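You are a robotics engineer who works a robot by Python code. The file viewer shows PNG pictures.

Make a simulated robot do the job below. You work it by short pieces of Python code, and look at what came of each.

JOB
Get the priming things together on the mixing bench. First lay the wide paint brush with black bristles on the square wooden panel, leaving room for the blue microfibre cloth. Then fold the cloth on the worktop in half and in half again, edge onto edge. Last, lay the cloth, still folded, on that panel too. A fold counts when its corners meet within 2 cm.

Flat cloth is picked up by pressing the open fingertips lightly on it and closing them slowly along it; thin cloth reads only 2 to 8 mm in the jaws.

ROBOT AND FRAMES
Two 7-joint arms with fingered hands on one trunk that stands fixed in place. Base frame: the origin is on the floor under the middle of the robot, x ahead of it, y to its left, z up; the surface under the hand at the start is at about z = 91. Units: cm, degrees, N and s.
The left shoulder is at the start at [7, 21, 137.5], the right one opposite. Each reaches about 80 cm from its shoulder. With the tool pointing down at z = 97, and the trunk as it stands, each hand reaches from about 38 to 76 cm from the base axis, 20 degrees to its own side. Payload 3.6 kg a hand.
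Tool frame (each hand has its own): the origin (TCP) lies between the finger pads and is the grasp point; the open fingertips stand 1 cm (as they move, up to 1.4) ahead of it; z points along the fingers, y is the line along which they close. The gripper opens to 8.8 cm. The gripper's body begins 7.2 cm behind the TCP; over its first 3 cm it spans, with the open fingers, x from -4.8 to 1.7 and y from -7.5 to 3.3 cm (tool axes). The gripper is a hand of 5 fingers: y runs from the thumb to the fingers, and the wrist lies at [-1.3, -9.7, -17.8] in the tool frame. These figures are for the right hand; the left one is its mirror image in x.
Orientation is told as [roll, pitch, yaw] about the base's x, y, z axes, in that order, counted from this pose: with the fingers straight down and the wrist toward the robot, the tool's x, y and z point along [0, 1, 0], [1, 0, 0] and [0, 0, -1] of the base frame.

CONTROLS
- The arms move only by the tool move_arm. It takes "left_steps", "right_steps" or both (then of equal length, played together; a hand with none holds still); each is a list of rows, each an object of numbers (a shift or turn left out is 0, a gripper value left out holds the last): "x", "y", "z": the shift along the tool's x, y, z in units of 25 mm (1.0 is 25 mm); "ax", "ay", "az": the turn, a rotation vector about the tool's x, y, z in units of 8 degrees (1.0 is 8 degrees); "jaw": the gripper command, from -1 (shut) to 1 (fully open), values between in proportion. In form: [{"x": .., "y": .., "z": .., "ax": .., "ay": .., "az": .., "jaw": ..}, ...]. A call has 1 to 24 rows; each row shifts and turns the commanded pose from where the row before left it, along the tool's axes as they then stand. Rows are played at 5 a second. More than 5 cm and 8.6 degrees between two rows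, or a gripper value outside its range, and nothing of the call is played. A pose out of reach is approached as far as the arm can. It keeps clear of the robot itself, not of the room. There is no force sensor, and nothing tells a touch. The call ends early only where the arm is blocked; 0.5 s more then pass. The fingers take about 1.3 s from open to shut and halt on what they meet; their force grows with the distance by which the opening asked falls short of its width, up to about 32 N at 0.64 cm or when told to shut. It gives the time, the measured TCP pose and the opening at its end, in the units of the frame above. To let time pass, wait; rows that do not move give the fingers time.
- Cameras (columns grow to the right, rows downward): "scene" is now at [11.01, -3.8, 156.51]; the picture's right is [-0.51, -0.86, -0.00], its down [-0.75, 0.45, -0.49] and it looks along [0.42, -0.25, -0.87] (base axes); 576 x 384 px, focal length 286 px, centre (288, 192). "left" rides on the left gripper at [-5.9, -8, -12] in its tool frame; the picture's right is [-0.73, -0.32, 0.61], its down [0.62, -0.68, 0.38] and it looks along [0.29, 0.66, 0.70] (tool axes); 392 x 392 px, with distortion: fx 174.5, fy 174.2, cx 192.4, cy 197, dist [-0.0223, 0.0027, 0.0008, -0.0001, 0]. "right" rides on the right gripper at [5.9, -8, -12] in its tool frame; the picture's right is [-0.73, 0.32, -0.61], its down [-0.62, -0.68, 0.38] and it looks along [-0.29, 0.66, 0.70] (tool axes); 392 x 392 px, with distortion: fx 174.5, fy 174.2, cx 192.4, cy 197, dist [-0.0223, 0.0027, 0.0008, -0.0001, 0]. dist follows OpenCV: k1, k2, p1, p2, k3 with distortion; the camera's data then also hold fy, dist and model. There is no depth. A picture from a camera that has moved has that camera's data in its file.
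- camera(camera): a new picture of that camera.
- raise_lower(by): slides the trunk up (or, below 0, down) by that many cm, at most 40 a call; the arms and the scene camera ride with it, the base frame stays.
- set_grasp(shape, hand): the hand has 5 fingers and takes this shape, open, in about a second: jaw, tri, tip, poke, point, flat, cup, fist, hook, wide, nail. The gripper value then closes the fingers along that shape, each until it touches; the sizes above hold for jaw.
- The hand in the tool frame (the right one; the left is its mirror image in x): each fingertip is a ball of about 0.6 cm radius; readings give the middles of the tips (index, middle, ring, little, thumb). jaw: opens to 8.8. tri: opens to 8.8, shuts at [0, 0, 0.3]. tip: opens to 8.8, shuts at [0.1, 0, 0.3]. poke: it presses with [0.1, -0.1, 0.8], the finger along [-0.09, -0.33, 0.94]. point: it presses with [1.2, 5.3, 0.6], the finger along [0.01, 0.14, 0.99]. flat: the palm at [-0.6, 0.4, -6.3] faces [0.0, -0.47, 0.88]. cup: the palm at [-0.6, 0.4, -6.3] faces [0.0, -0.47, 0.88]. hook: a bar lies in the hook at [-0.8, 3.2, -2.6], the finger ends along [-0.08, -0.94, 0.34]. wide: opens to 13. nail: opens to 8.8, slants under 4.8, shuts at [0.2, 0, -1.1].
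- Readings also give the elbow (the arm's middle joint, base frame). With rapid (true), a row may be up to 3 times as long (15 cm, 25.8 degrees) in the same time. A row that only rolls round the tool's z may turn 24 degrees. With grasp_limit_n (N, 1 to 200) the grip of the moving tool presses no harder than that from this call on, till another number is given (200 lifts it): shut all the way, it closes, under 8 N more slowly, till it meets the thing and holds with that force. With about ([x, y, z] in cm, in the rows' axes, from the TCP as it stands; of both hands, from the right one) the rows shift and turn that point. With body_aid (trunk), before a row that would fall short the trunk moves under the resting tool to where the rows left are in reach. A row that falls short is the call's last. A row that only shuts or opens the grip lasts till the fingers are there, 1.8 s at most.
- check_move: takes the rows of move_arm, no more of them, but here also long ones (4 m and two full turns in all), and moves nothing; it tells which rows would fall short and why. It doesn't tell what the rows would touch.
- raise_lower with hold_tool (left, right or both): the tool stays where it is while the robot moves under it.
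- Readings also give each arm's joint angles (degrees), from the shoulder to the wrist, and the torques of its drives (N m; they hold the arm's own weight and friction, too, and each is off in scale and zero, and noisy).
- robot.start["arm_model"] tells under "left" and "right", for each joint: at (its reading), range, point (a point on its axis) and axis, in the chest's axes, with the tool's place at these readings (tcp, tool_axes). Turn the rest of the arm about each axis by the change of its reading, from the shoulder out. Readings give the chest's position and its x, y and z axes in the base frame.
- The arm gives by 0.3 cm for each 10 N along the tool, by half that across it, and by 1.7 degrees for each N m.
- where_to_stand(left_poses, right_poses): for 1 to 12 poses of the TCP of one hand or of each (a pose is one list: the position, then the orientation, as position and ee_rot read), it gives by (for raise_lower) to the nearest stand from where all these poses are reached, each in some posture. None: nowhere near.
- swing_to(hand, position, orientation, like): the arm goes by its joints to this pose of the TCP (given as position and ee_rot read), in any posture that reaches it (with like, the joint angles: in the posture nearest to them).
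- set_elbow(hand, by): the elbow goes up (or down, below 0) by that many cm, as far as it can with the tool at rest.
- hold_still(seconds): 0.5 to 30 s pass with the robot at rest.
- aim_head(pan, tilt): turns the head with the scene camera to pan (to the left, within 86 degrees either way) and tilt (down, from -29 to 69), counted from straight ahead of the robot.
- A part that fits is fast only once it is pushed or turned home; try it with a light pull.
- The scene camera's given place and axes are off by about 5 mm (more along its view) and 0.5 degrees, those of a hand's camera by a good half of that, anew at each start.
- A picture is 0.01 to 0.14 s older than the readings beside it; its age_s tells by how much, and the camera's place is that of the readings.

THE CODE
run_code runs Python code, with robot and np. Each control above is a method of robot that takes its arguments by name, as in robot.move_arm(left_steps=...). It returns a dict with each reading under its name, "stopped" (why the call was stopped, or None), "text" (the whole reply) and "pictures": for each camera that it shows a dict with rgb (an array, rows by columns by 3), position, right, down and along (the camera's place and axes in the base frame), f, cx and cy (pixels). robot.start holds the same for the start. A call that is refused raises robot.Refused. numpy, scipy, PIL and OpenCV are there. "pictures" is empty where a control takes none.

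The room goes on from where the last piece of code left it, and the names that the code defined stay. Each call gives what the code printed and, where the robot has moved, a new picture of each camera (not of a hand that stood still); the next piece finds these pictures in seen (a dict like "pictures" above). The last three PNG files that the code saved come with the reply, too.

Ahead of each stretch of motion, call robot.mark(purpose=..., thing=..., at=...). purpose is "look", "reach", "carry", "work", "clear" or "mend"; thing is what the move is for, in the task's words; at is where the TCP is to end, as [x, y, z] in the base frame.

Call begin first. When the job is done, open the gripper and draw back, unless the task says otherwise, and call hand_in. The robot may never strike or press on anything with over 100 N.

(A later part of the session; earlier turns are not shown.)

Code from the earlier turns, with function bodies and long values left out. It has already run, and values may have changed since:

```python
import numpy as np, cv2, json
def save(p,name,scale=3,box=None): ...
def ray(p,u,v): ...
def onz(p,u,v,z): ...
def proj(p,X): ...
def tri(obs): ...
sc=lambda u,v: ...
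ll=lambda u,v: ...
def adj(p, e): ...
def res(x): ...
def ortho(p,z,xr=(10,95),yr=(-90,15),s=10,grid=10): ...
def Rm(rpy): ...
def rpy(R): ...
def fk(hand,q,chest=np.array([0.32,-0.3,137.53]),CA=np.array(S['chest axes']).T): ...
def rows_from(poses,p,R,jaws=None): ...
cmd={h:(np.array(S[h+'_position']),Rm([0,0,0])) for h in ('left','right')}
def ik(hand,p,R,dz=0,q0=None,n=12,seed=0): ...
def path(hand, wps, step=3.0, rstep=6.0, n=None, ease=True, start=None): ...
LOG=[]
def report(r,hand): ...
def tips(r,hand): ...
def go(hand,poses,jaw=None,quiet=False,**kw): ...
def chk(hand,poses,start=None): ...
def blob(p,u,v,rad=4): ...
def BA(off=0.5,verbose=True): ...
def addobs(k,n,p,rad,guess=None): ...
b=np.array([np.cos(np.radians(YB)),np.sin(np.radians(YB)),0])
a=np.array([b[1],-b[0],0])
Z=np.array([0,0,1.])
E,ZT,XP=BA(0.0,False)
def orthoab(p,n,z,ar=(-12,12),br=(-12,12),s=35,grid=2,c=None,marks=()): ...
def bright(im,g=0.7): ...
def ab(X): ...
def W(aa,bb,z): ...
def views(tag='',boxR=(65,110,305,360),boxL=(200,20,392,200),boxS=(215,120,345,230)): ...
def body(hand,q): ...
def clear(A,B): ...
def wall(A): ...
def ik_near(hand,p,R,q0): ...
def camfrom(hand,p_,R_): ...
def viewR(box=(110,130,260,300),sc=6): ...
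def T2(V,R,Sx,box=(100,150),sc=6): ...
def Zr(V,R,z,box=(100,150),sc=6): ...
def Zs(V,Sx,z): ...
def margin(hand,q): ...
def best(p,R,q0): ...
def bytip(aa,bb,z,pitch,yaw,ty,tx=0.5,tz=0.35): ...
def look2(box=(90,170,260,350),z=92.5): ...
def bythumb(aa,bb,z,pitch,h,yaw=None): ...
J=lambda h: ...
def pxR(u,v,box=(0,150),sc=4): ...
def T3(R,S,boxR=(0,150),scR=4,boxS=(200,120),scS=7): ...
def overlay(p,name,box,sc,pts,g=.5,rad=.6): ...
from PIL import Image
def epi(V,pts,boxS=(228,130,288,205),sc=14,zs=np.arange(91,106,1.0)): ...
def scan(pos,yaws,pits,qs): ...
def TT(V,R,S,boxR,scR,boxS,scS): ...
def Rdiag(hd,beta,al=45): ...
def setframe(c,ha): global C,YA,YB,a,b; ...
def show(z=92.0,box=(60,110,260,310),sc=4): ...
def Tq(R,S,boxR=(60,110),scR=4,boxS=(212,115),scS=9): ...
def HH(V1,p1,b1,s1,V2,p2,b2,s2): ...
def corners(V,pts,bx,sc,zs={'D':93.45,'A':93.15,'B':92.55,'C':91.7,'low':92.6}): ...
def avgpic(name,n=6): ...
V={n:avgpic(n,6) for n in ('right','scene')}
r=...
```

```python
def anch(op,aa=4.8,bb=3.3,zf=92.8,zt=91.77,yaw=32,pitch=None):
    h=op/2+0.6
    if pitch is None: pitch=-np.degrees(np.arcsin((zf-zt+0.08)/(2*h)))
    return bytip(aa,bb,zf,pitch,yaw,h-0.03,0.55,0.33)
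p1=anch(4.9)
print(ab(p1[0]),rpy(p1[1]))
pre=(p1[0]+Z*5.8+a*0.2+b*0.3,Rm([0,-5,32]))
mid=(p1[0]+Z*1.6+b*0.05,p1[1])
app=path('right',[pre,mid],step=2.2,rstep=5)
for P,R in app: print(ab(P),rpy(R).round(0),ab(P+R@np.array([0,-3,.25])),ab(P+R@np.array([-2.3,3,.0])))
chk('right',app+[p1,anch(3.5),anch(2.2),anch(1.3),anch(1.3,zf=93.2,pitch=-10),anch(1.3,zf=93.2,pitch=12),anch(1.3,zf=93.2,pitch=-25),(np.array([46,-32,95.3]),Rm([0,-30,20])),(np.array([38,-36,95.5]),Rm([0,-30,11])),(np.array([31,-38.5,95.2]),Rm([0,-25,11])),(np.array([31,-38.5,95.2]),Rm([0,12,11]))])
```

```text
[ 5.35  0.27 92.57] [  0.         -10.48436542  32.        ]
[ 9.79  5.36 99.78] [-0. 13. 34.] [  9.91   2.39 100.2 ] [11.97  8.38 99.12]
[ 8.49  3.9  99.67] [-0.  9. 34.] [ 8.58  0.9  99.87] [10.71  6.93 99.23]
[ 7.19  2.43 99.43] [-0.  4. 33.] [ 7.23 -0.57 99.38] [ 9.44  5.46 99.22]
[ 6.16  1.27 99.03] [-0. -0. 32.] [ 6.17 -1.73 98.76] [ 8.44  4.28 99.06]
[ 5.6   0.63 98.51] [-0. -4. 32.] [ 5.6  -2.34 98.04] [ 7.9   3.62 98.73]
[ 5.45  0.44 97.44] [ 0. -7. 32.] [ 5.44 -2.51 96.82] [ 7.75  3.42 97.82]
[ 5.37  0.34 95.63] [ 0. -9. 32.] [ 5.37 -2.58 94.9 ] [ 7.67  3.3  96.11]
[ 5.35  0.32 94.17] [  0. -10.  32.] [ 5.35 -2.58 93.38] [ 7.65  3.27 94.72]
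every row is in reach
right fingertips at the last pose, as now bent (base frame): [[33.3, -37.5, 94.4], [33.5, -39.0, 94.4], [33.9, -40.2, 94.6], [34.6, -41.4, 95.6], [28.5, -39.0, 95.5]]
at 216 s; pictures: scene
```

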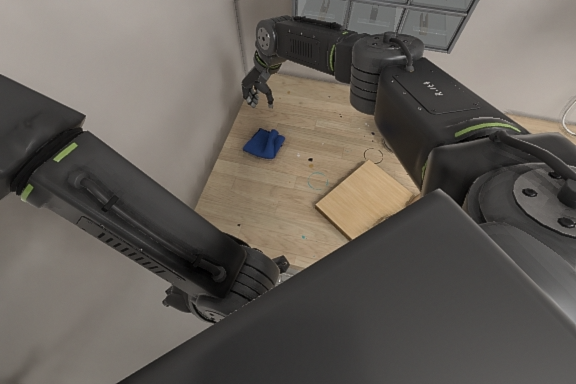

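```python
robot.mark(purpose='reach',thing='blue microfibre cloth',at=[float(x) for x in p1[0]])
n=len(app)
r=go('right',app,jaw=[0.0,0.12]+[None]*(n-2))
print(ab(tips(r,'right')))
V=show(92.5,box=(80,110,280,310),sc=5)
```

```text
t 218.2 stopped None
  position [56.39, -27.11, 94.23]
  ee_rot [0.2, -10.4, 32.1]
  opening 4.9
  fingertips [[0.5, 3.12, 0.23], [-0.98, 3.16, 0.25], [-2.26, 3.06, 0.0], [-3.6, 3.2, -0.98], [-0.06, -3.16, 0.16]]
  joint angles [54.5, 54.9, -89.3, 80.0, 81.8, -11.6, -10.1]
  joint torques [13.77, 3.37, 3.8, 0.79, 0.01, 0.51, 0.03]
  elbow [23.18, -44.5, 125.83]
  cmd [ 56.41 -27.07  94.17] [  0.  -10.5  32. ] chest [0.48, -0.19, 137.62]
[[ 4.87  3.39 94.57]
 [ 6.35  3.44 94.55]
 [ 7.63  3.3  94.77]
 [ 8.98  3.26 95.76]
 [ 5.44 -2.8  93.5 ]]
at 218 s; pictures: scene, right, a.png, c.png, b.png
```

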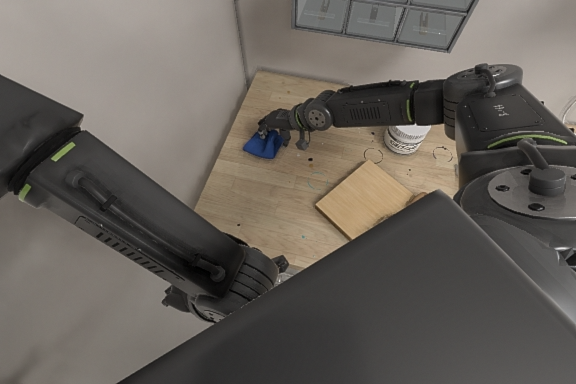

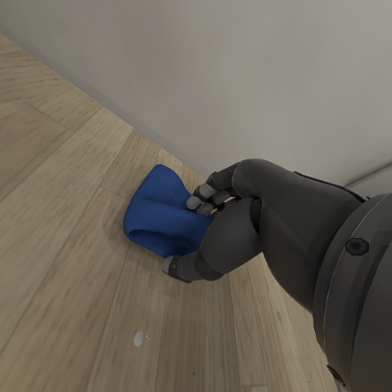

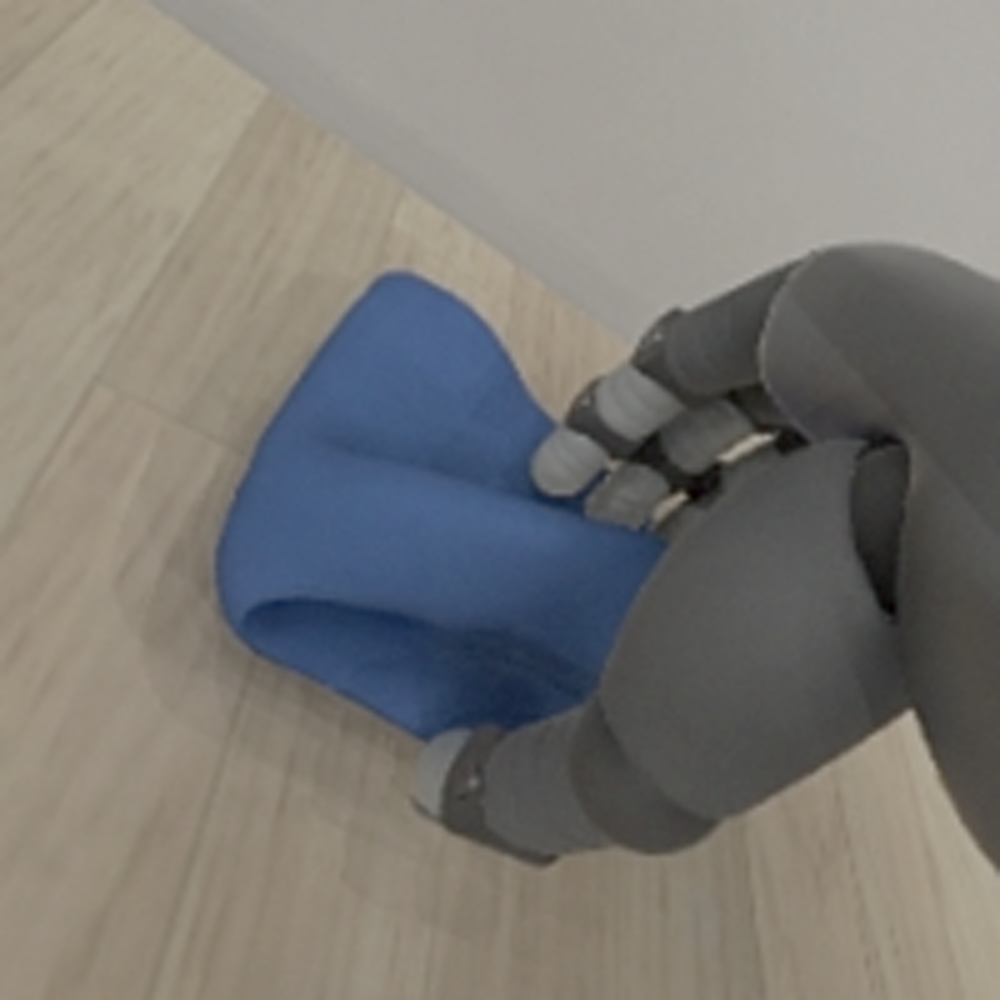

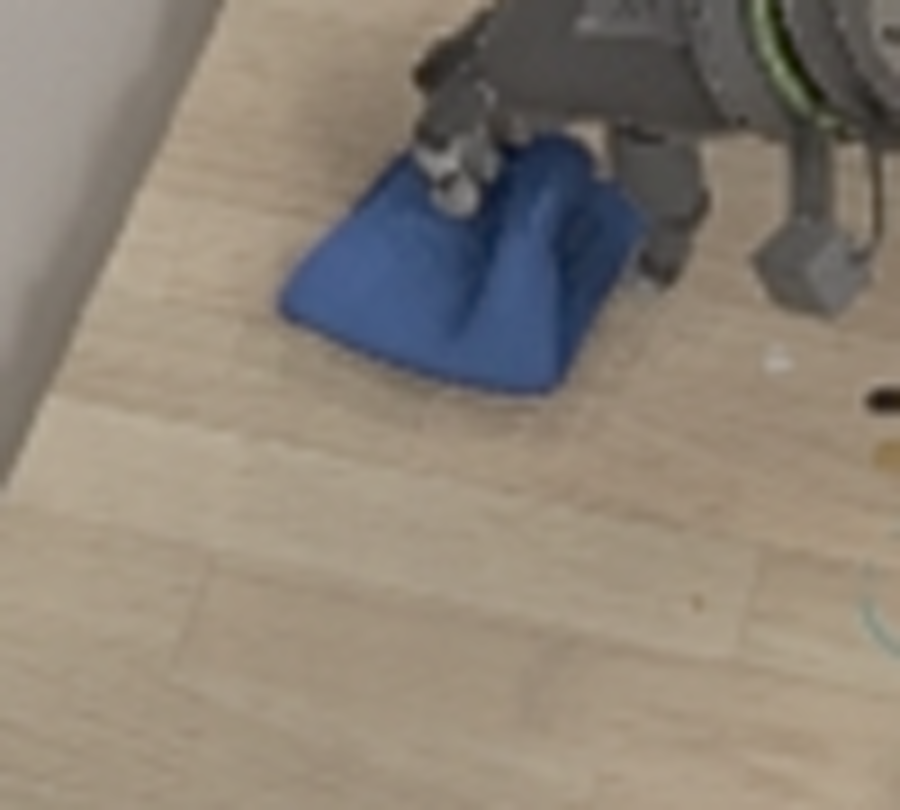

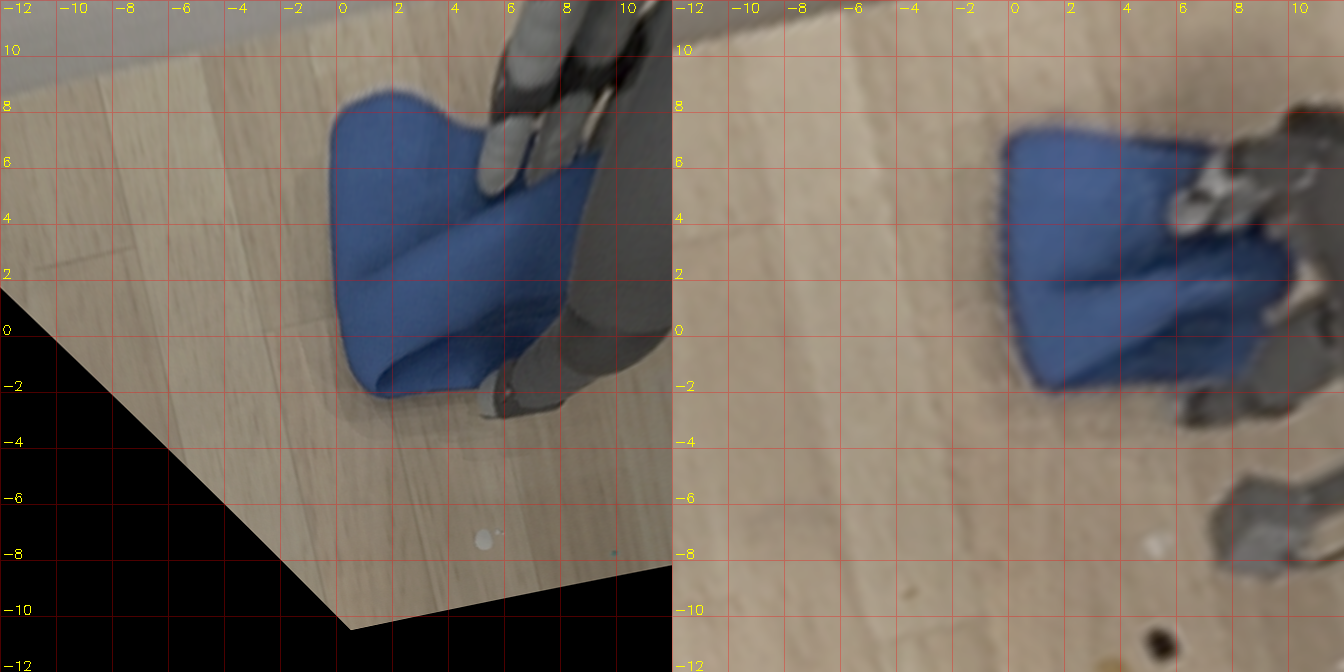

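```python
robot.mark(purpose='reach',thing='blue microfibre cloth',at=[float(x) for x in anch(1.4,bb=3.25)[0]])
p1=anch(5.0,bb=3.25)
down=path('right',[p1],n=4)
js=[0.04,-0.04,-0.12,-0.2,-0.28,-0.36]
cl=[anch(4.4*(j+1)+0.1,bb=3.25) for j in js]
r=go('right',down+cl,jaw=[None]*4+js)
print(ab(tips(r,'right')))
V=show(92.5,box=(80,110,280,310),sc=5)
```

```text
t 220.8 stopped None
  position [57.12, -26.52, 92.6]
  ee_rot [-0.1, -15.7, 32.1]
  opening 2.79
  fingertips [[0.51, 2.02, 0.3], [-0.9, 1.99, 0.27], [-2.38, 2.09, 0.04], [-3.57, 2.2, -0.93], [-0.01, -2.12, 0.33]]
  joint angles [45.0, 52.1, -78.7, 75.2, 101.8, -8.3, -36.7]
  joint torques [12.79, 3.34, 3.7, 1.12, 0.08, 0.09, -0.03]
  elbow [22.55, -43.63, 123.35]
  cmd [ 57.16 -26.6   92.57] [  0.  -15.6  32. ] chest [0.4, -0.24, 137.46]
[[ 4.75  3.24 92.86]
 [ 6.16  3.21 92.88]
 [ 7.64  3.24 93.13]
 [ 8.83  3.09 94.1 ]
 [ 5.28 -0.74 91.71]]
at 221 s; pictures: scene, right, a.png, c.png, b.png
```

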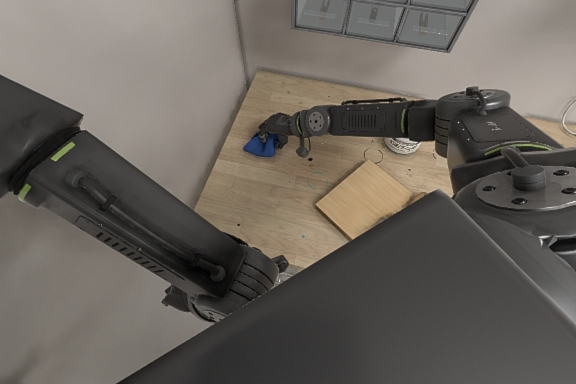

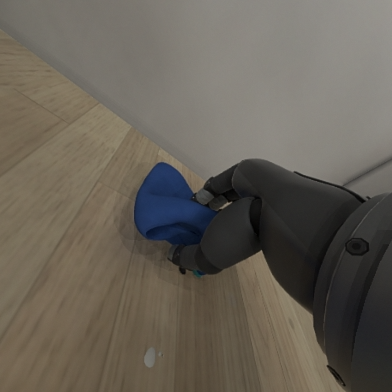

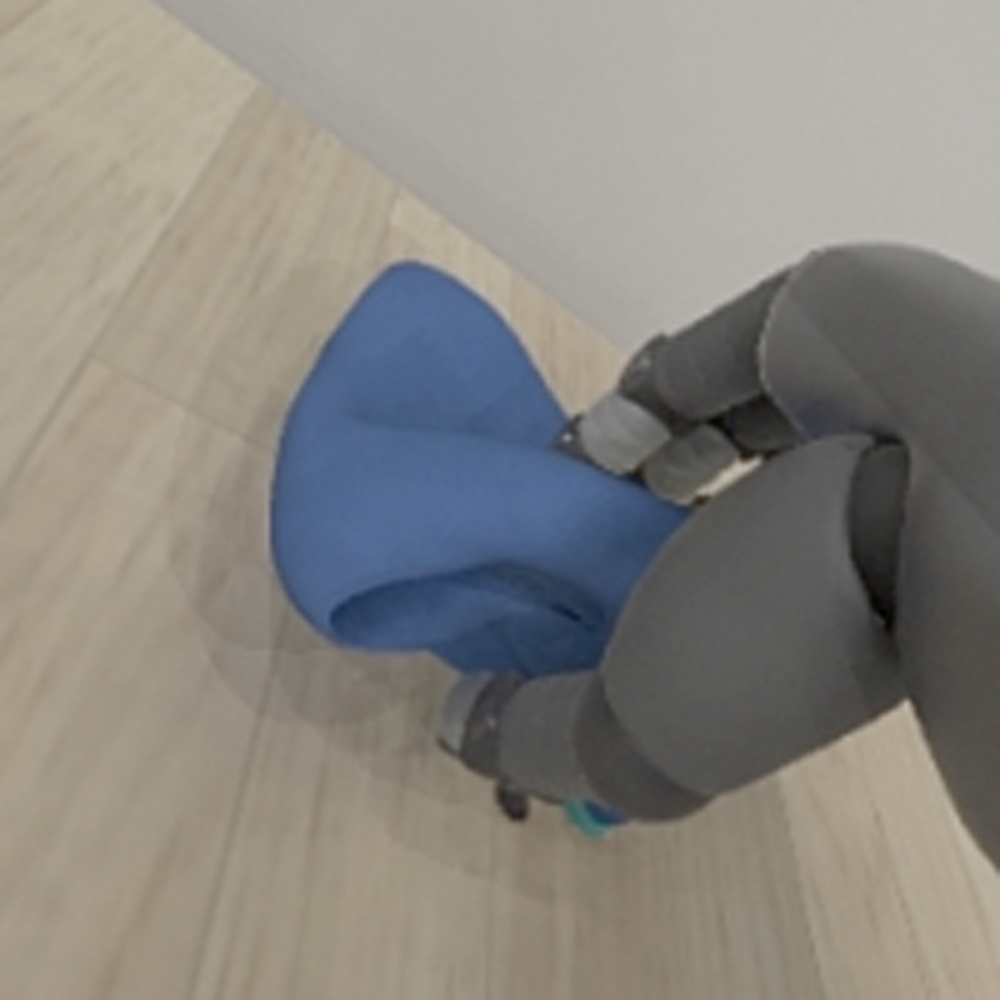

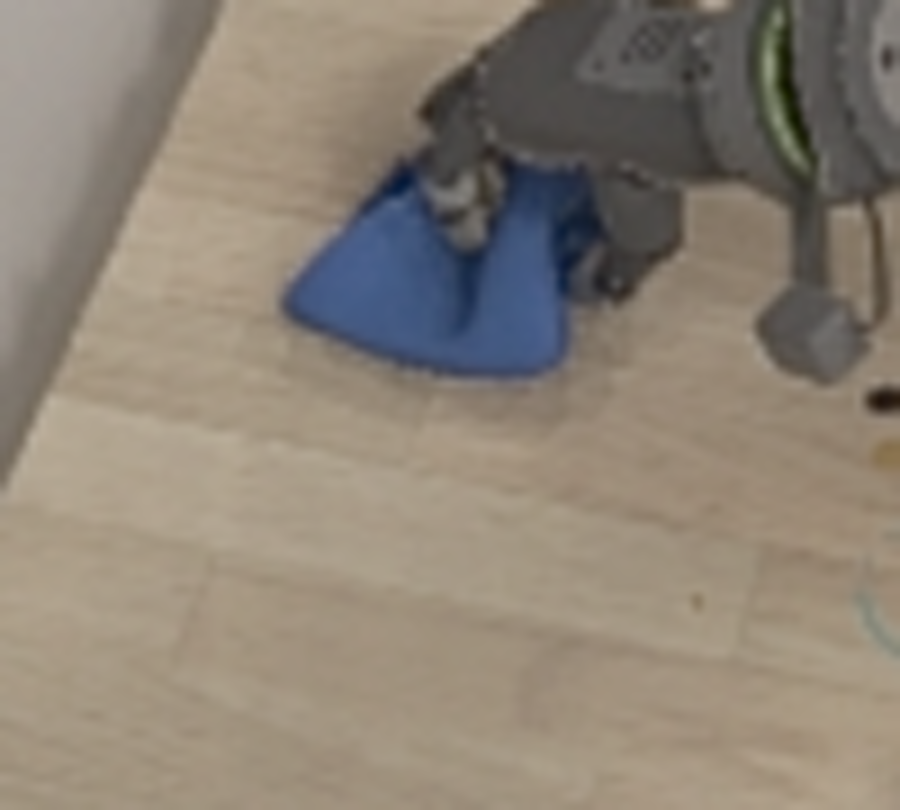

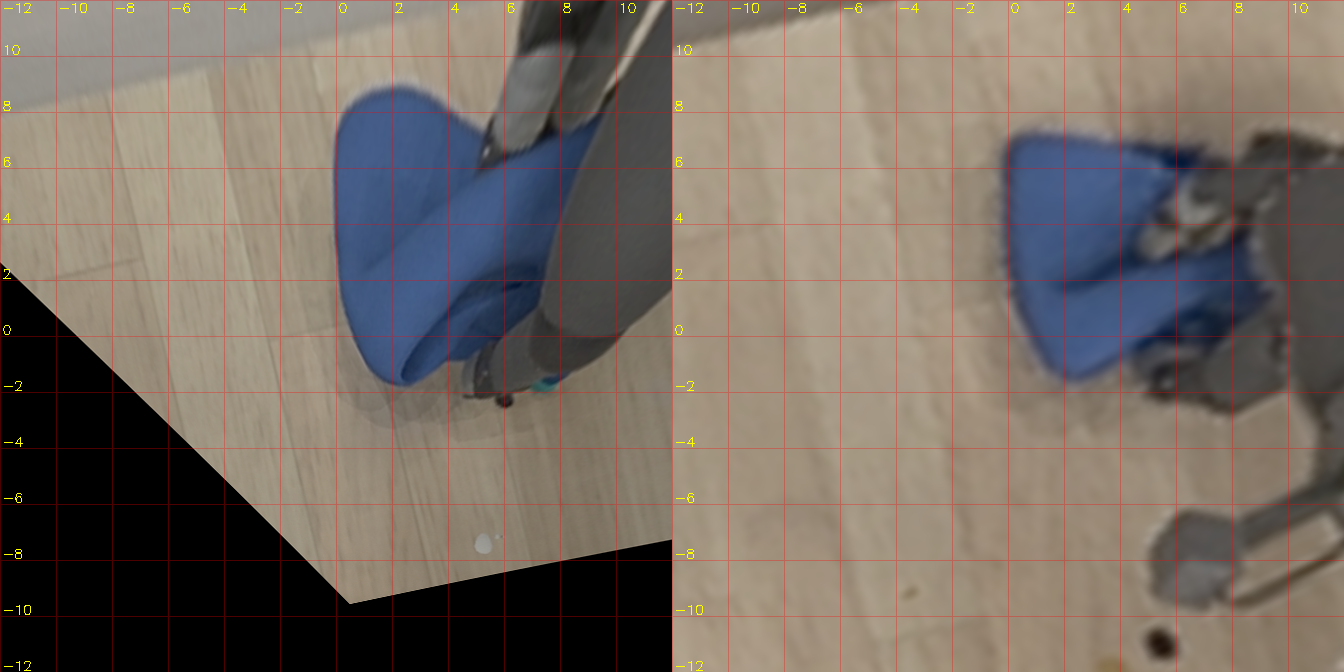

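```python
P=avgpic('right',8)
im=P['rgb'][170:285,125:240].astype(float)
im=(255*np.clip(im/ [110,110,150],0,1)**0.7).astype(np.uint8)
save(im,'a.png',10)
S=avgpic('scene',8)
save(bright(S['rgb'],.5),'c.png',16,(236,120,296,165))
```

```text
at 221 s; pictures: a.png, c.png
```

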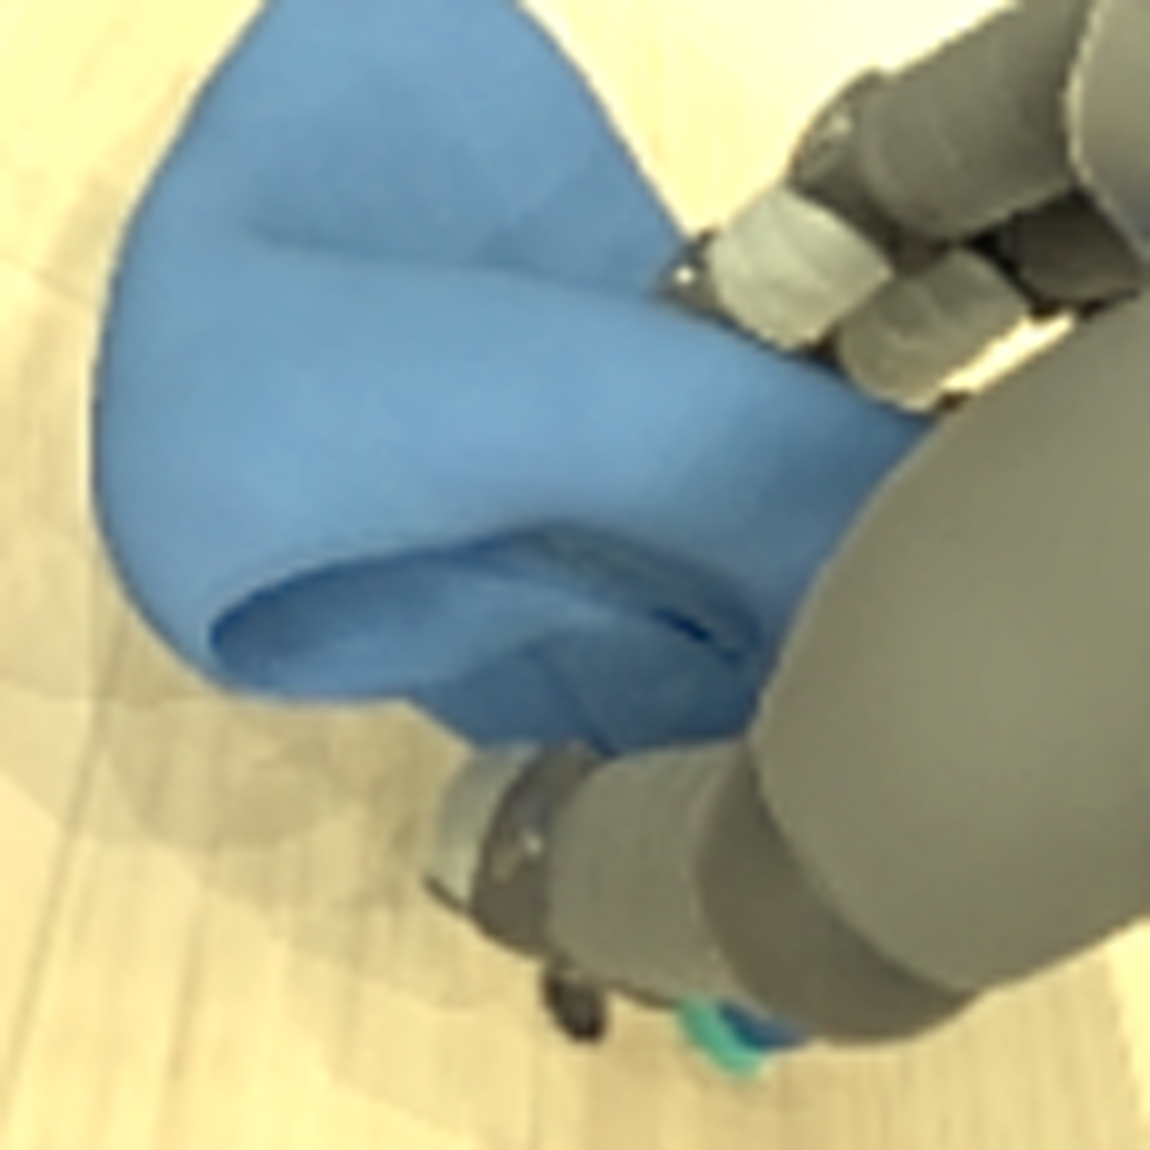

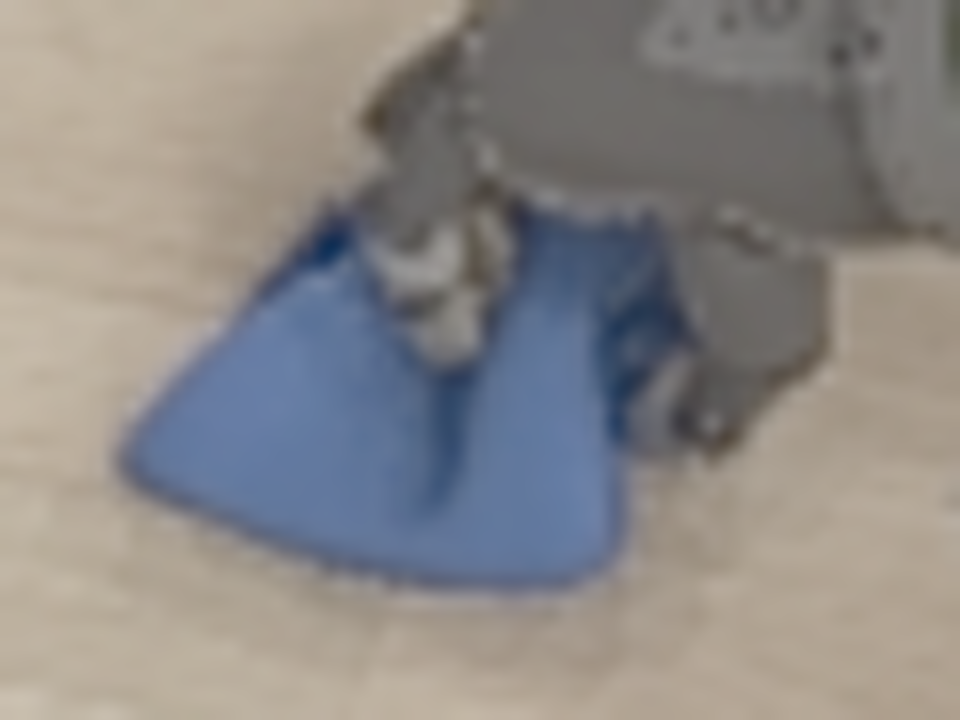

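```python
js=[-0.44,-0.52,-0.60,-0.68,-0.76,-1]
ops=[2.56,2.2,1.9,1.7,1.6,1.6]
cl=[anch(o,bb=3.25,zt=91.8) for o in ops]
r=go('right',cl,jaw=js,grasp_limit_n=14)
print(ab(tips(r,'right')))
V=show(92.5,box=(80,110,280,310),sc=5)
```

```text
t 223.0 stopped None
  position [57.74, -26.19, 92.69]
  ee_rot [0.1, -22.9, 32.0]
  opening 1.38
  fingertips [[0.46, 1.43, 0.27], [-0.83, 1.35, 0.34], [-2.33, 0.96, -0.03], [-3.64, 1.02, -1.09], [0.08, -0.66, 0.09]]
  joint angles [29.0, 47.5, -54.5, 73.0, 114.5, -12.4, -62.7]
  joint torques [11.77, 5.32, 3.67, 2.0, 0.07, 0.03, -0.01]
  elbow [19.21, -41.89, 118.65]
  cmd [ 57.71 -26.25  92.58] [  0.  -22.7  32. ] chest [0.38, -0.23, 137.46]
[[ 4.85  3.34 93.  ]
 [ 6.14  3.29 92.9 ]
 [ 7.64  2.79 93.09]
 [ 8.95  2.43 94.09]
 [ 5.23  1.34 92.35]]
at 223 s; pictures: scene, right, a.png, c.png, b.png
```

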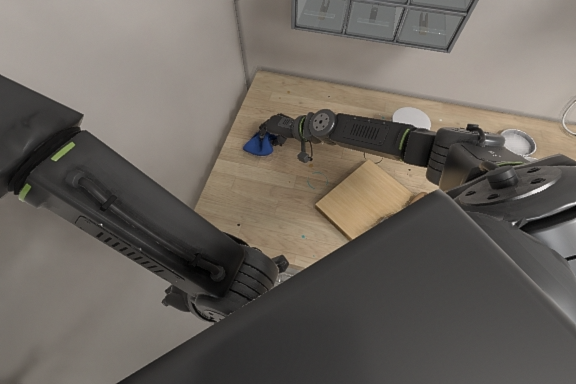

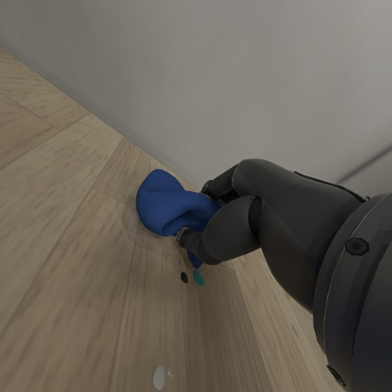

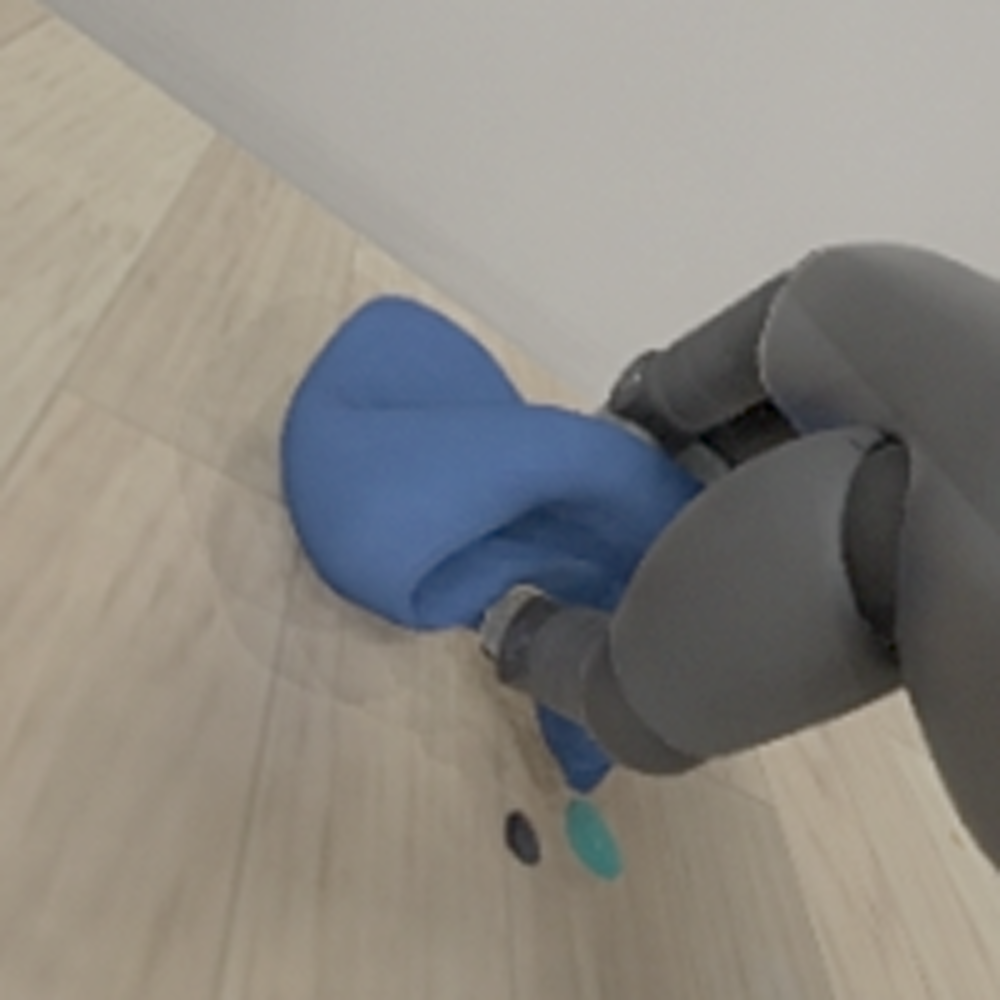

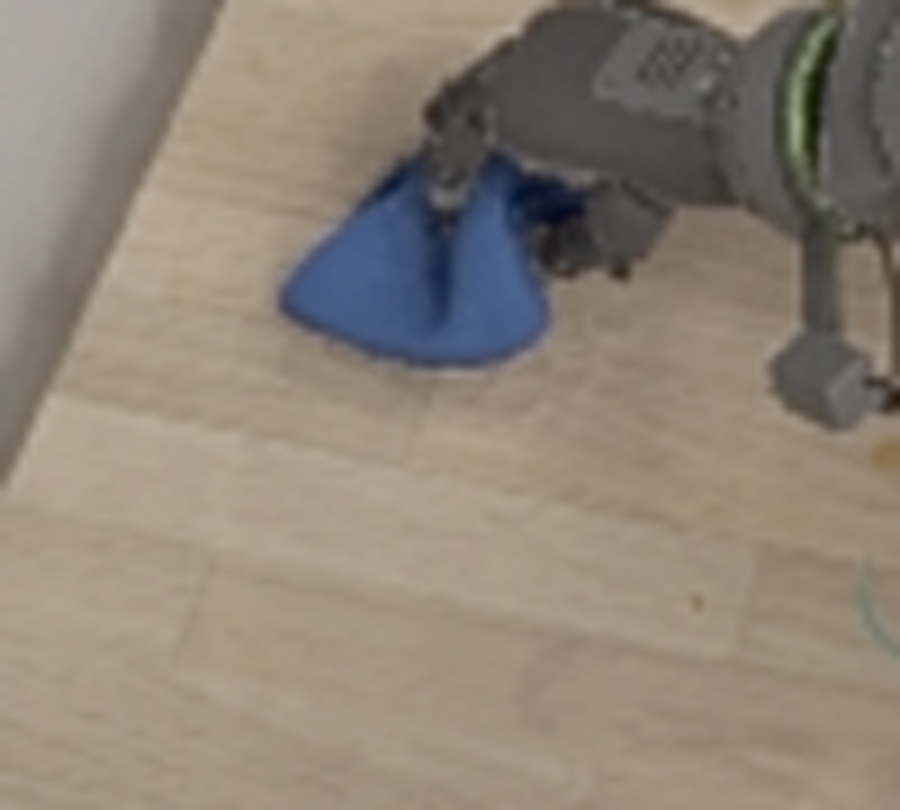

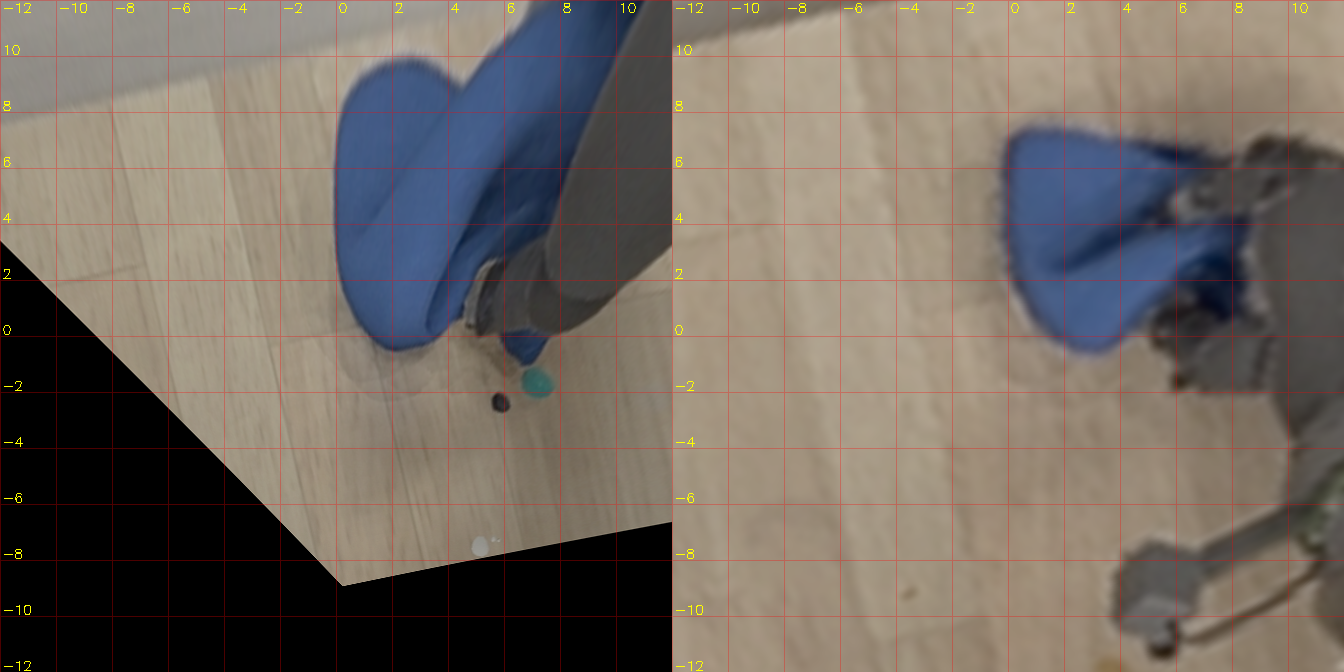

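```python
def fanp(pitch,bb=3.3,zf=93.3,aa=4.85,yaw=32): return bytip(aa,bb,zf,pitch,yaw,1.40,0.46,0.28)
print(ab(fanp(-22.7,zf=92.9)[0]),ab(cmd['right'][0]))
ps=[fanp(-21,zf=93.1),fanp(-17,3.27,93.3)]+[fanp(p,3.3-0.3*(p+17)/39,93.35) for p in (-11,-4,3,10,16,20,22)]
chk('right',ps)
robot.mark(purpose='work',thing='blue microfibre cloth',at=[float(x) for x in ps[-1][0]])
r=go('right',ps)
print(ab(tips(r,'right')))
V=show(92.5,box=(80,110,280,310),sc=5)
```

```text
[ 5.31  1.9  92.62] [ 5.35  1.86 92.58]
every row is in reach
right fingertips at the last pose, as now bent (base frame): [[58.4, -25.2, 93.3], [59.0, -26.4, 93.4], [59.6, -27.7, 93.7], [60.7, -28.5, 94.8], [57.1, -26.4, 94.3]]
t 226.0 stopped None
  position [57.66, -26.22, 94.12]
  ee_rot [0.3, 21.9, 32.2]
  opening 0.71
  fingertips [[0.48, 1.08, 0.23], [-0.88, 1.0, 0.32], [-2.39, 0.47, -0.07], [-3.63, 0.67, -1.11], [0.08, -0.77, 0.15]]
  joint angles [70.5, 36.5, -101.5, 59.9, 89.8, -47.2, -7.7]
  joint torques [17.97, 0.74, 3.6, -0.32, 0.05, 0.17, -0.02]
  elbow [31.6, -36.75, 128.2]
  cmd [ 57.65 -26.25  94.13] [ 0. 22. 32.] chest [0.4, -0.18, 137.42]
[[ 4.81  2.75 93.51]
 [ 6.17  2.64 93.45]
 [ 7.68  2.3  94.  ]
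 [ 8.93  2.87 94.88]
 [ 5.22  1.06 94.27]]
at 226 s; pictures: scene, right, a.png, c.png, b.png
```

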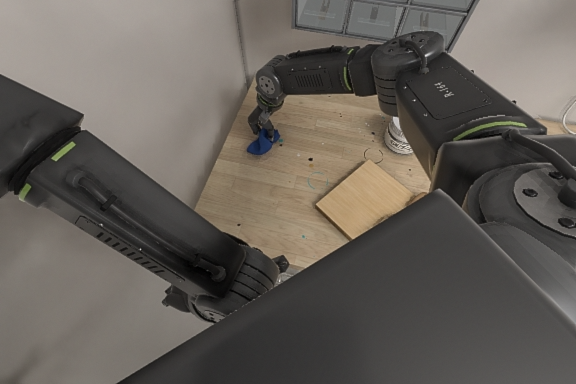

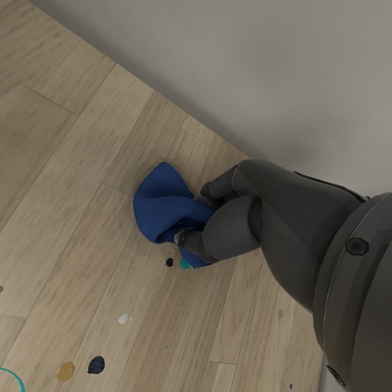

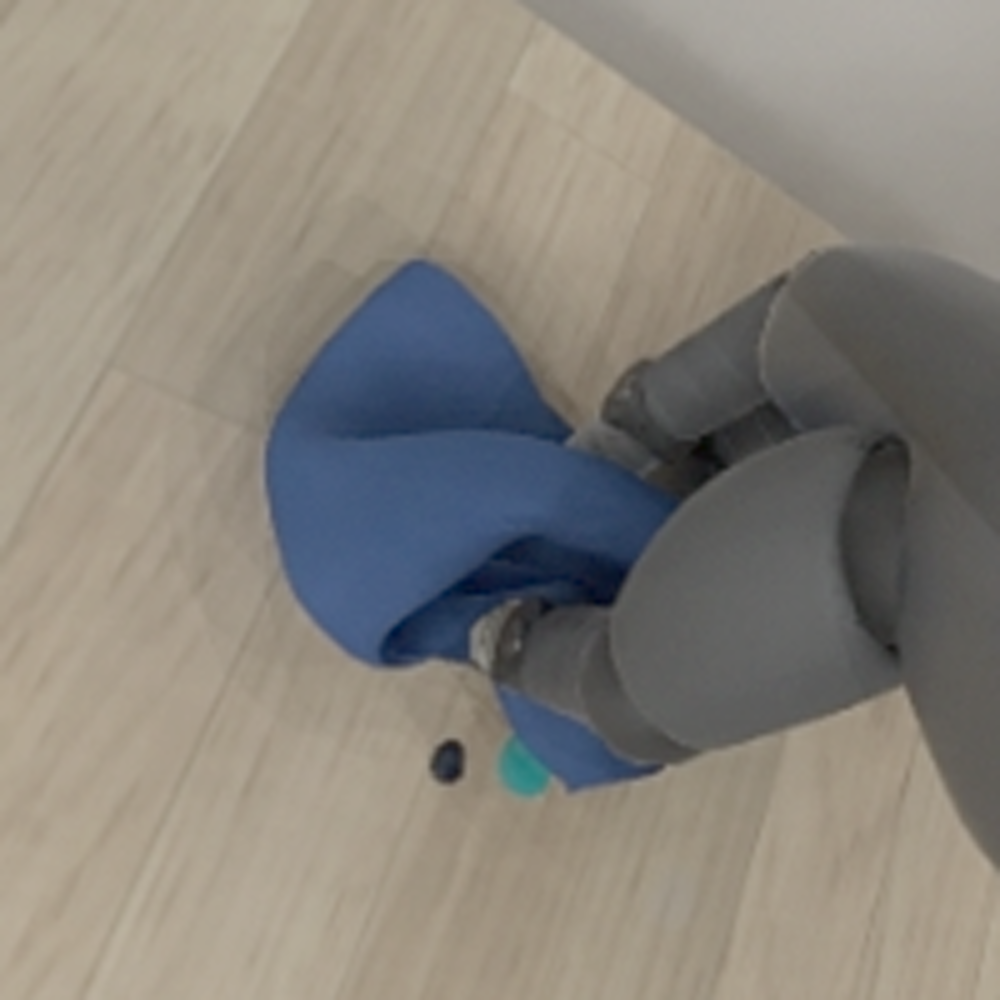

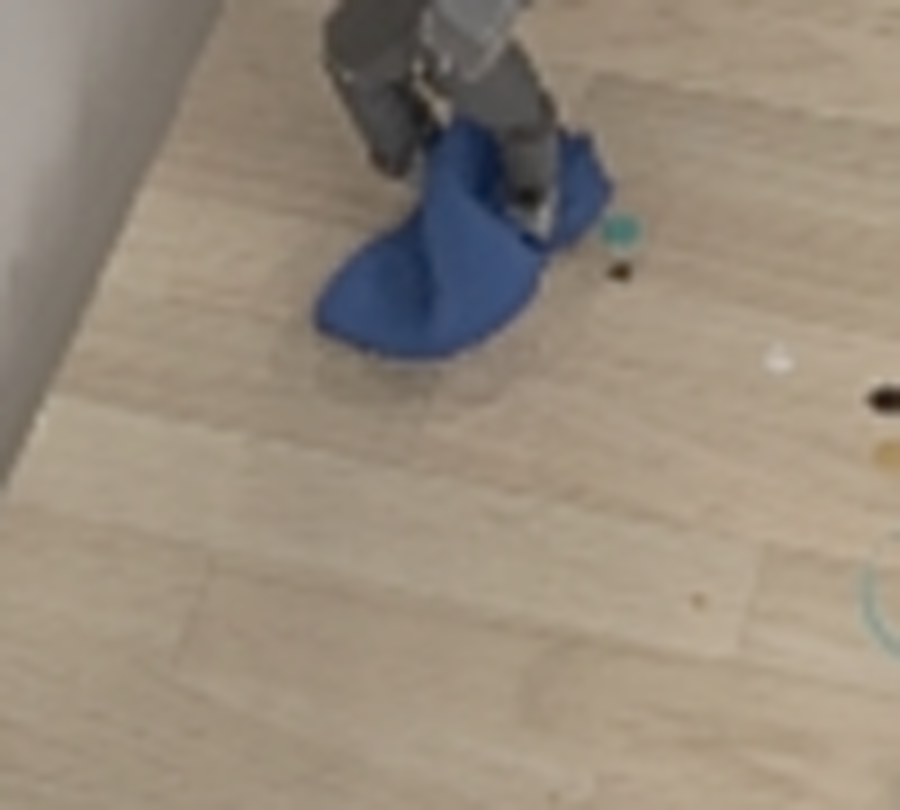

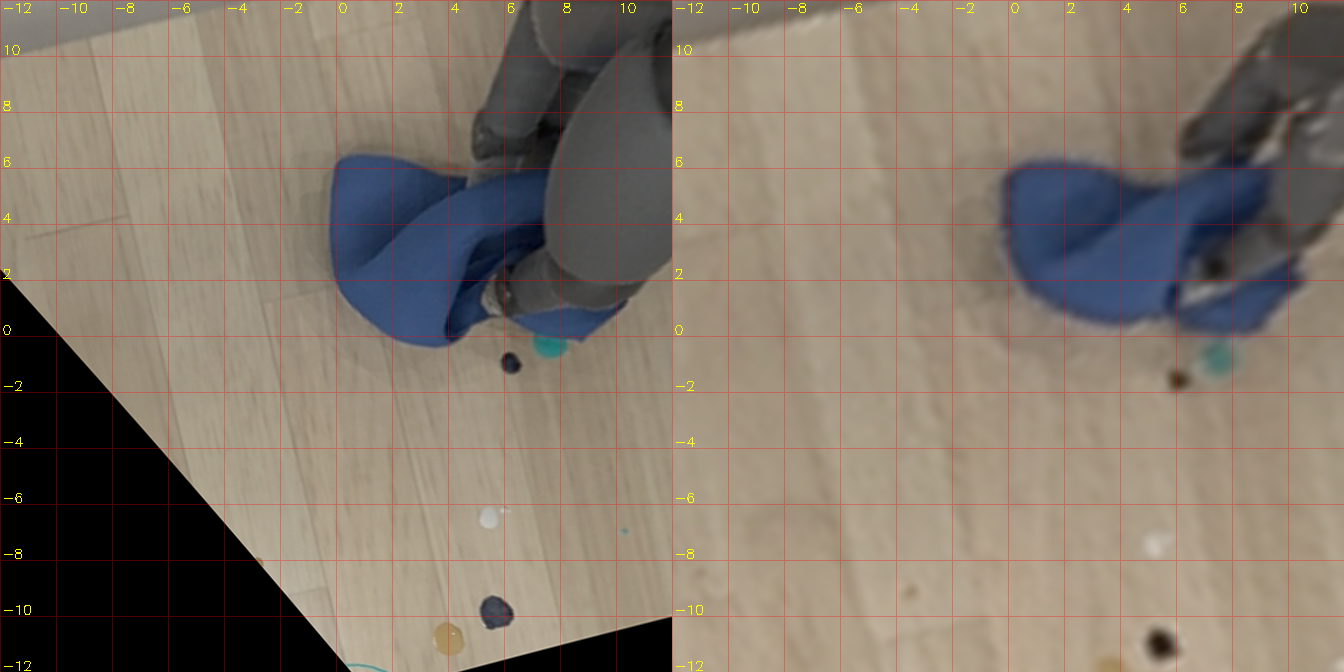

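```python
P=avgpic('right',8)
im=P['rgb'][170:285,125:240].astype(float)
im=(255*np.clip(im/ [110,110,130],0,1)**0.6).astype(np.uint8)
save(im,'a.png',10)
S=avgpic('scene',8)
save(bright(S['rgb'],.5),'c.png',18,(238,118,290,165))
L=avgpic('left',8)
print(proj(L,W(5,2,93)))
save(bright(L['rgb'],.6),'b.png',3)
```

```text
[[ 423.87850955 -274.97458626]]
at 226 s; pictures: a.png, c.png, b.png
```

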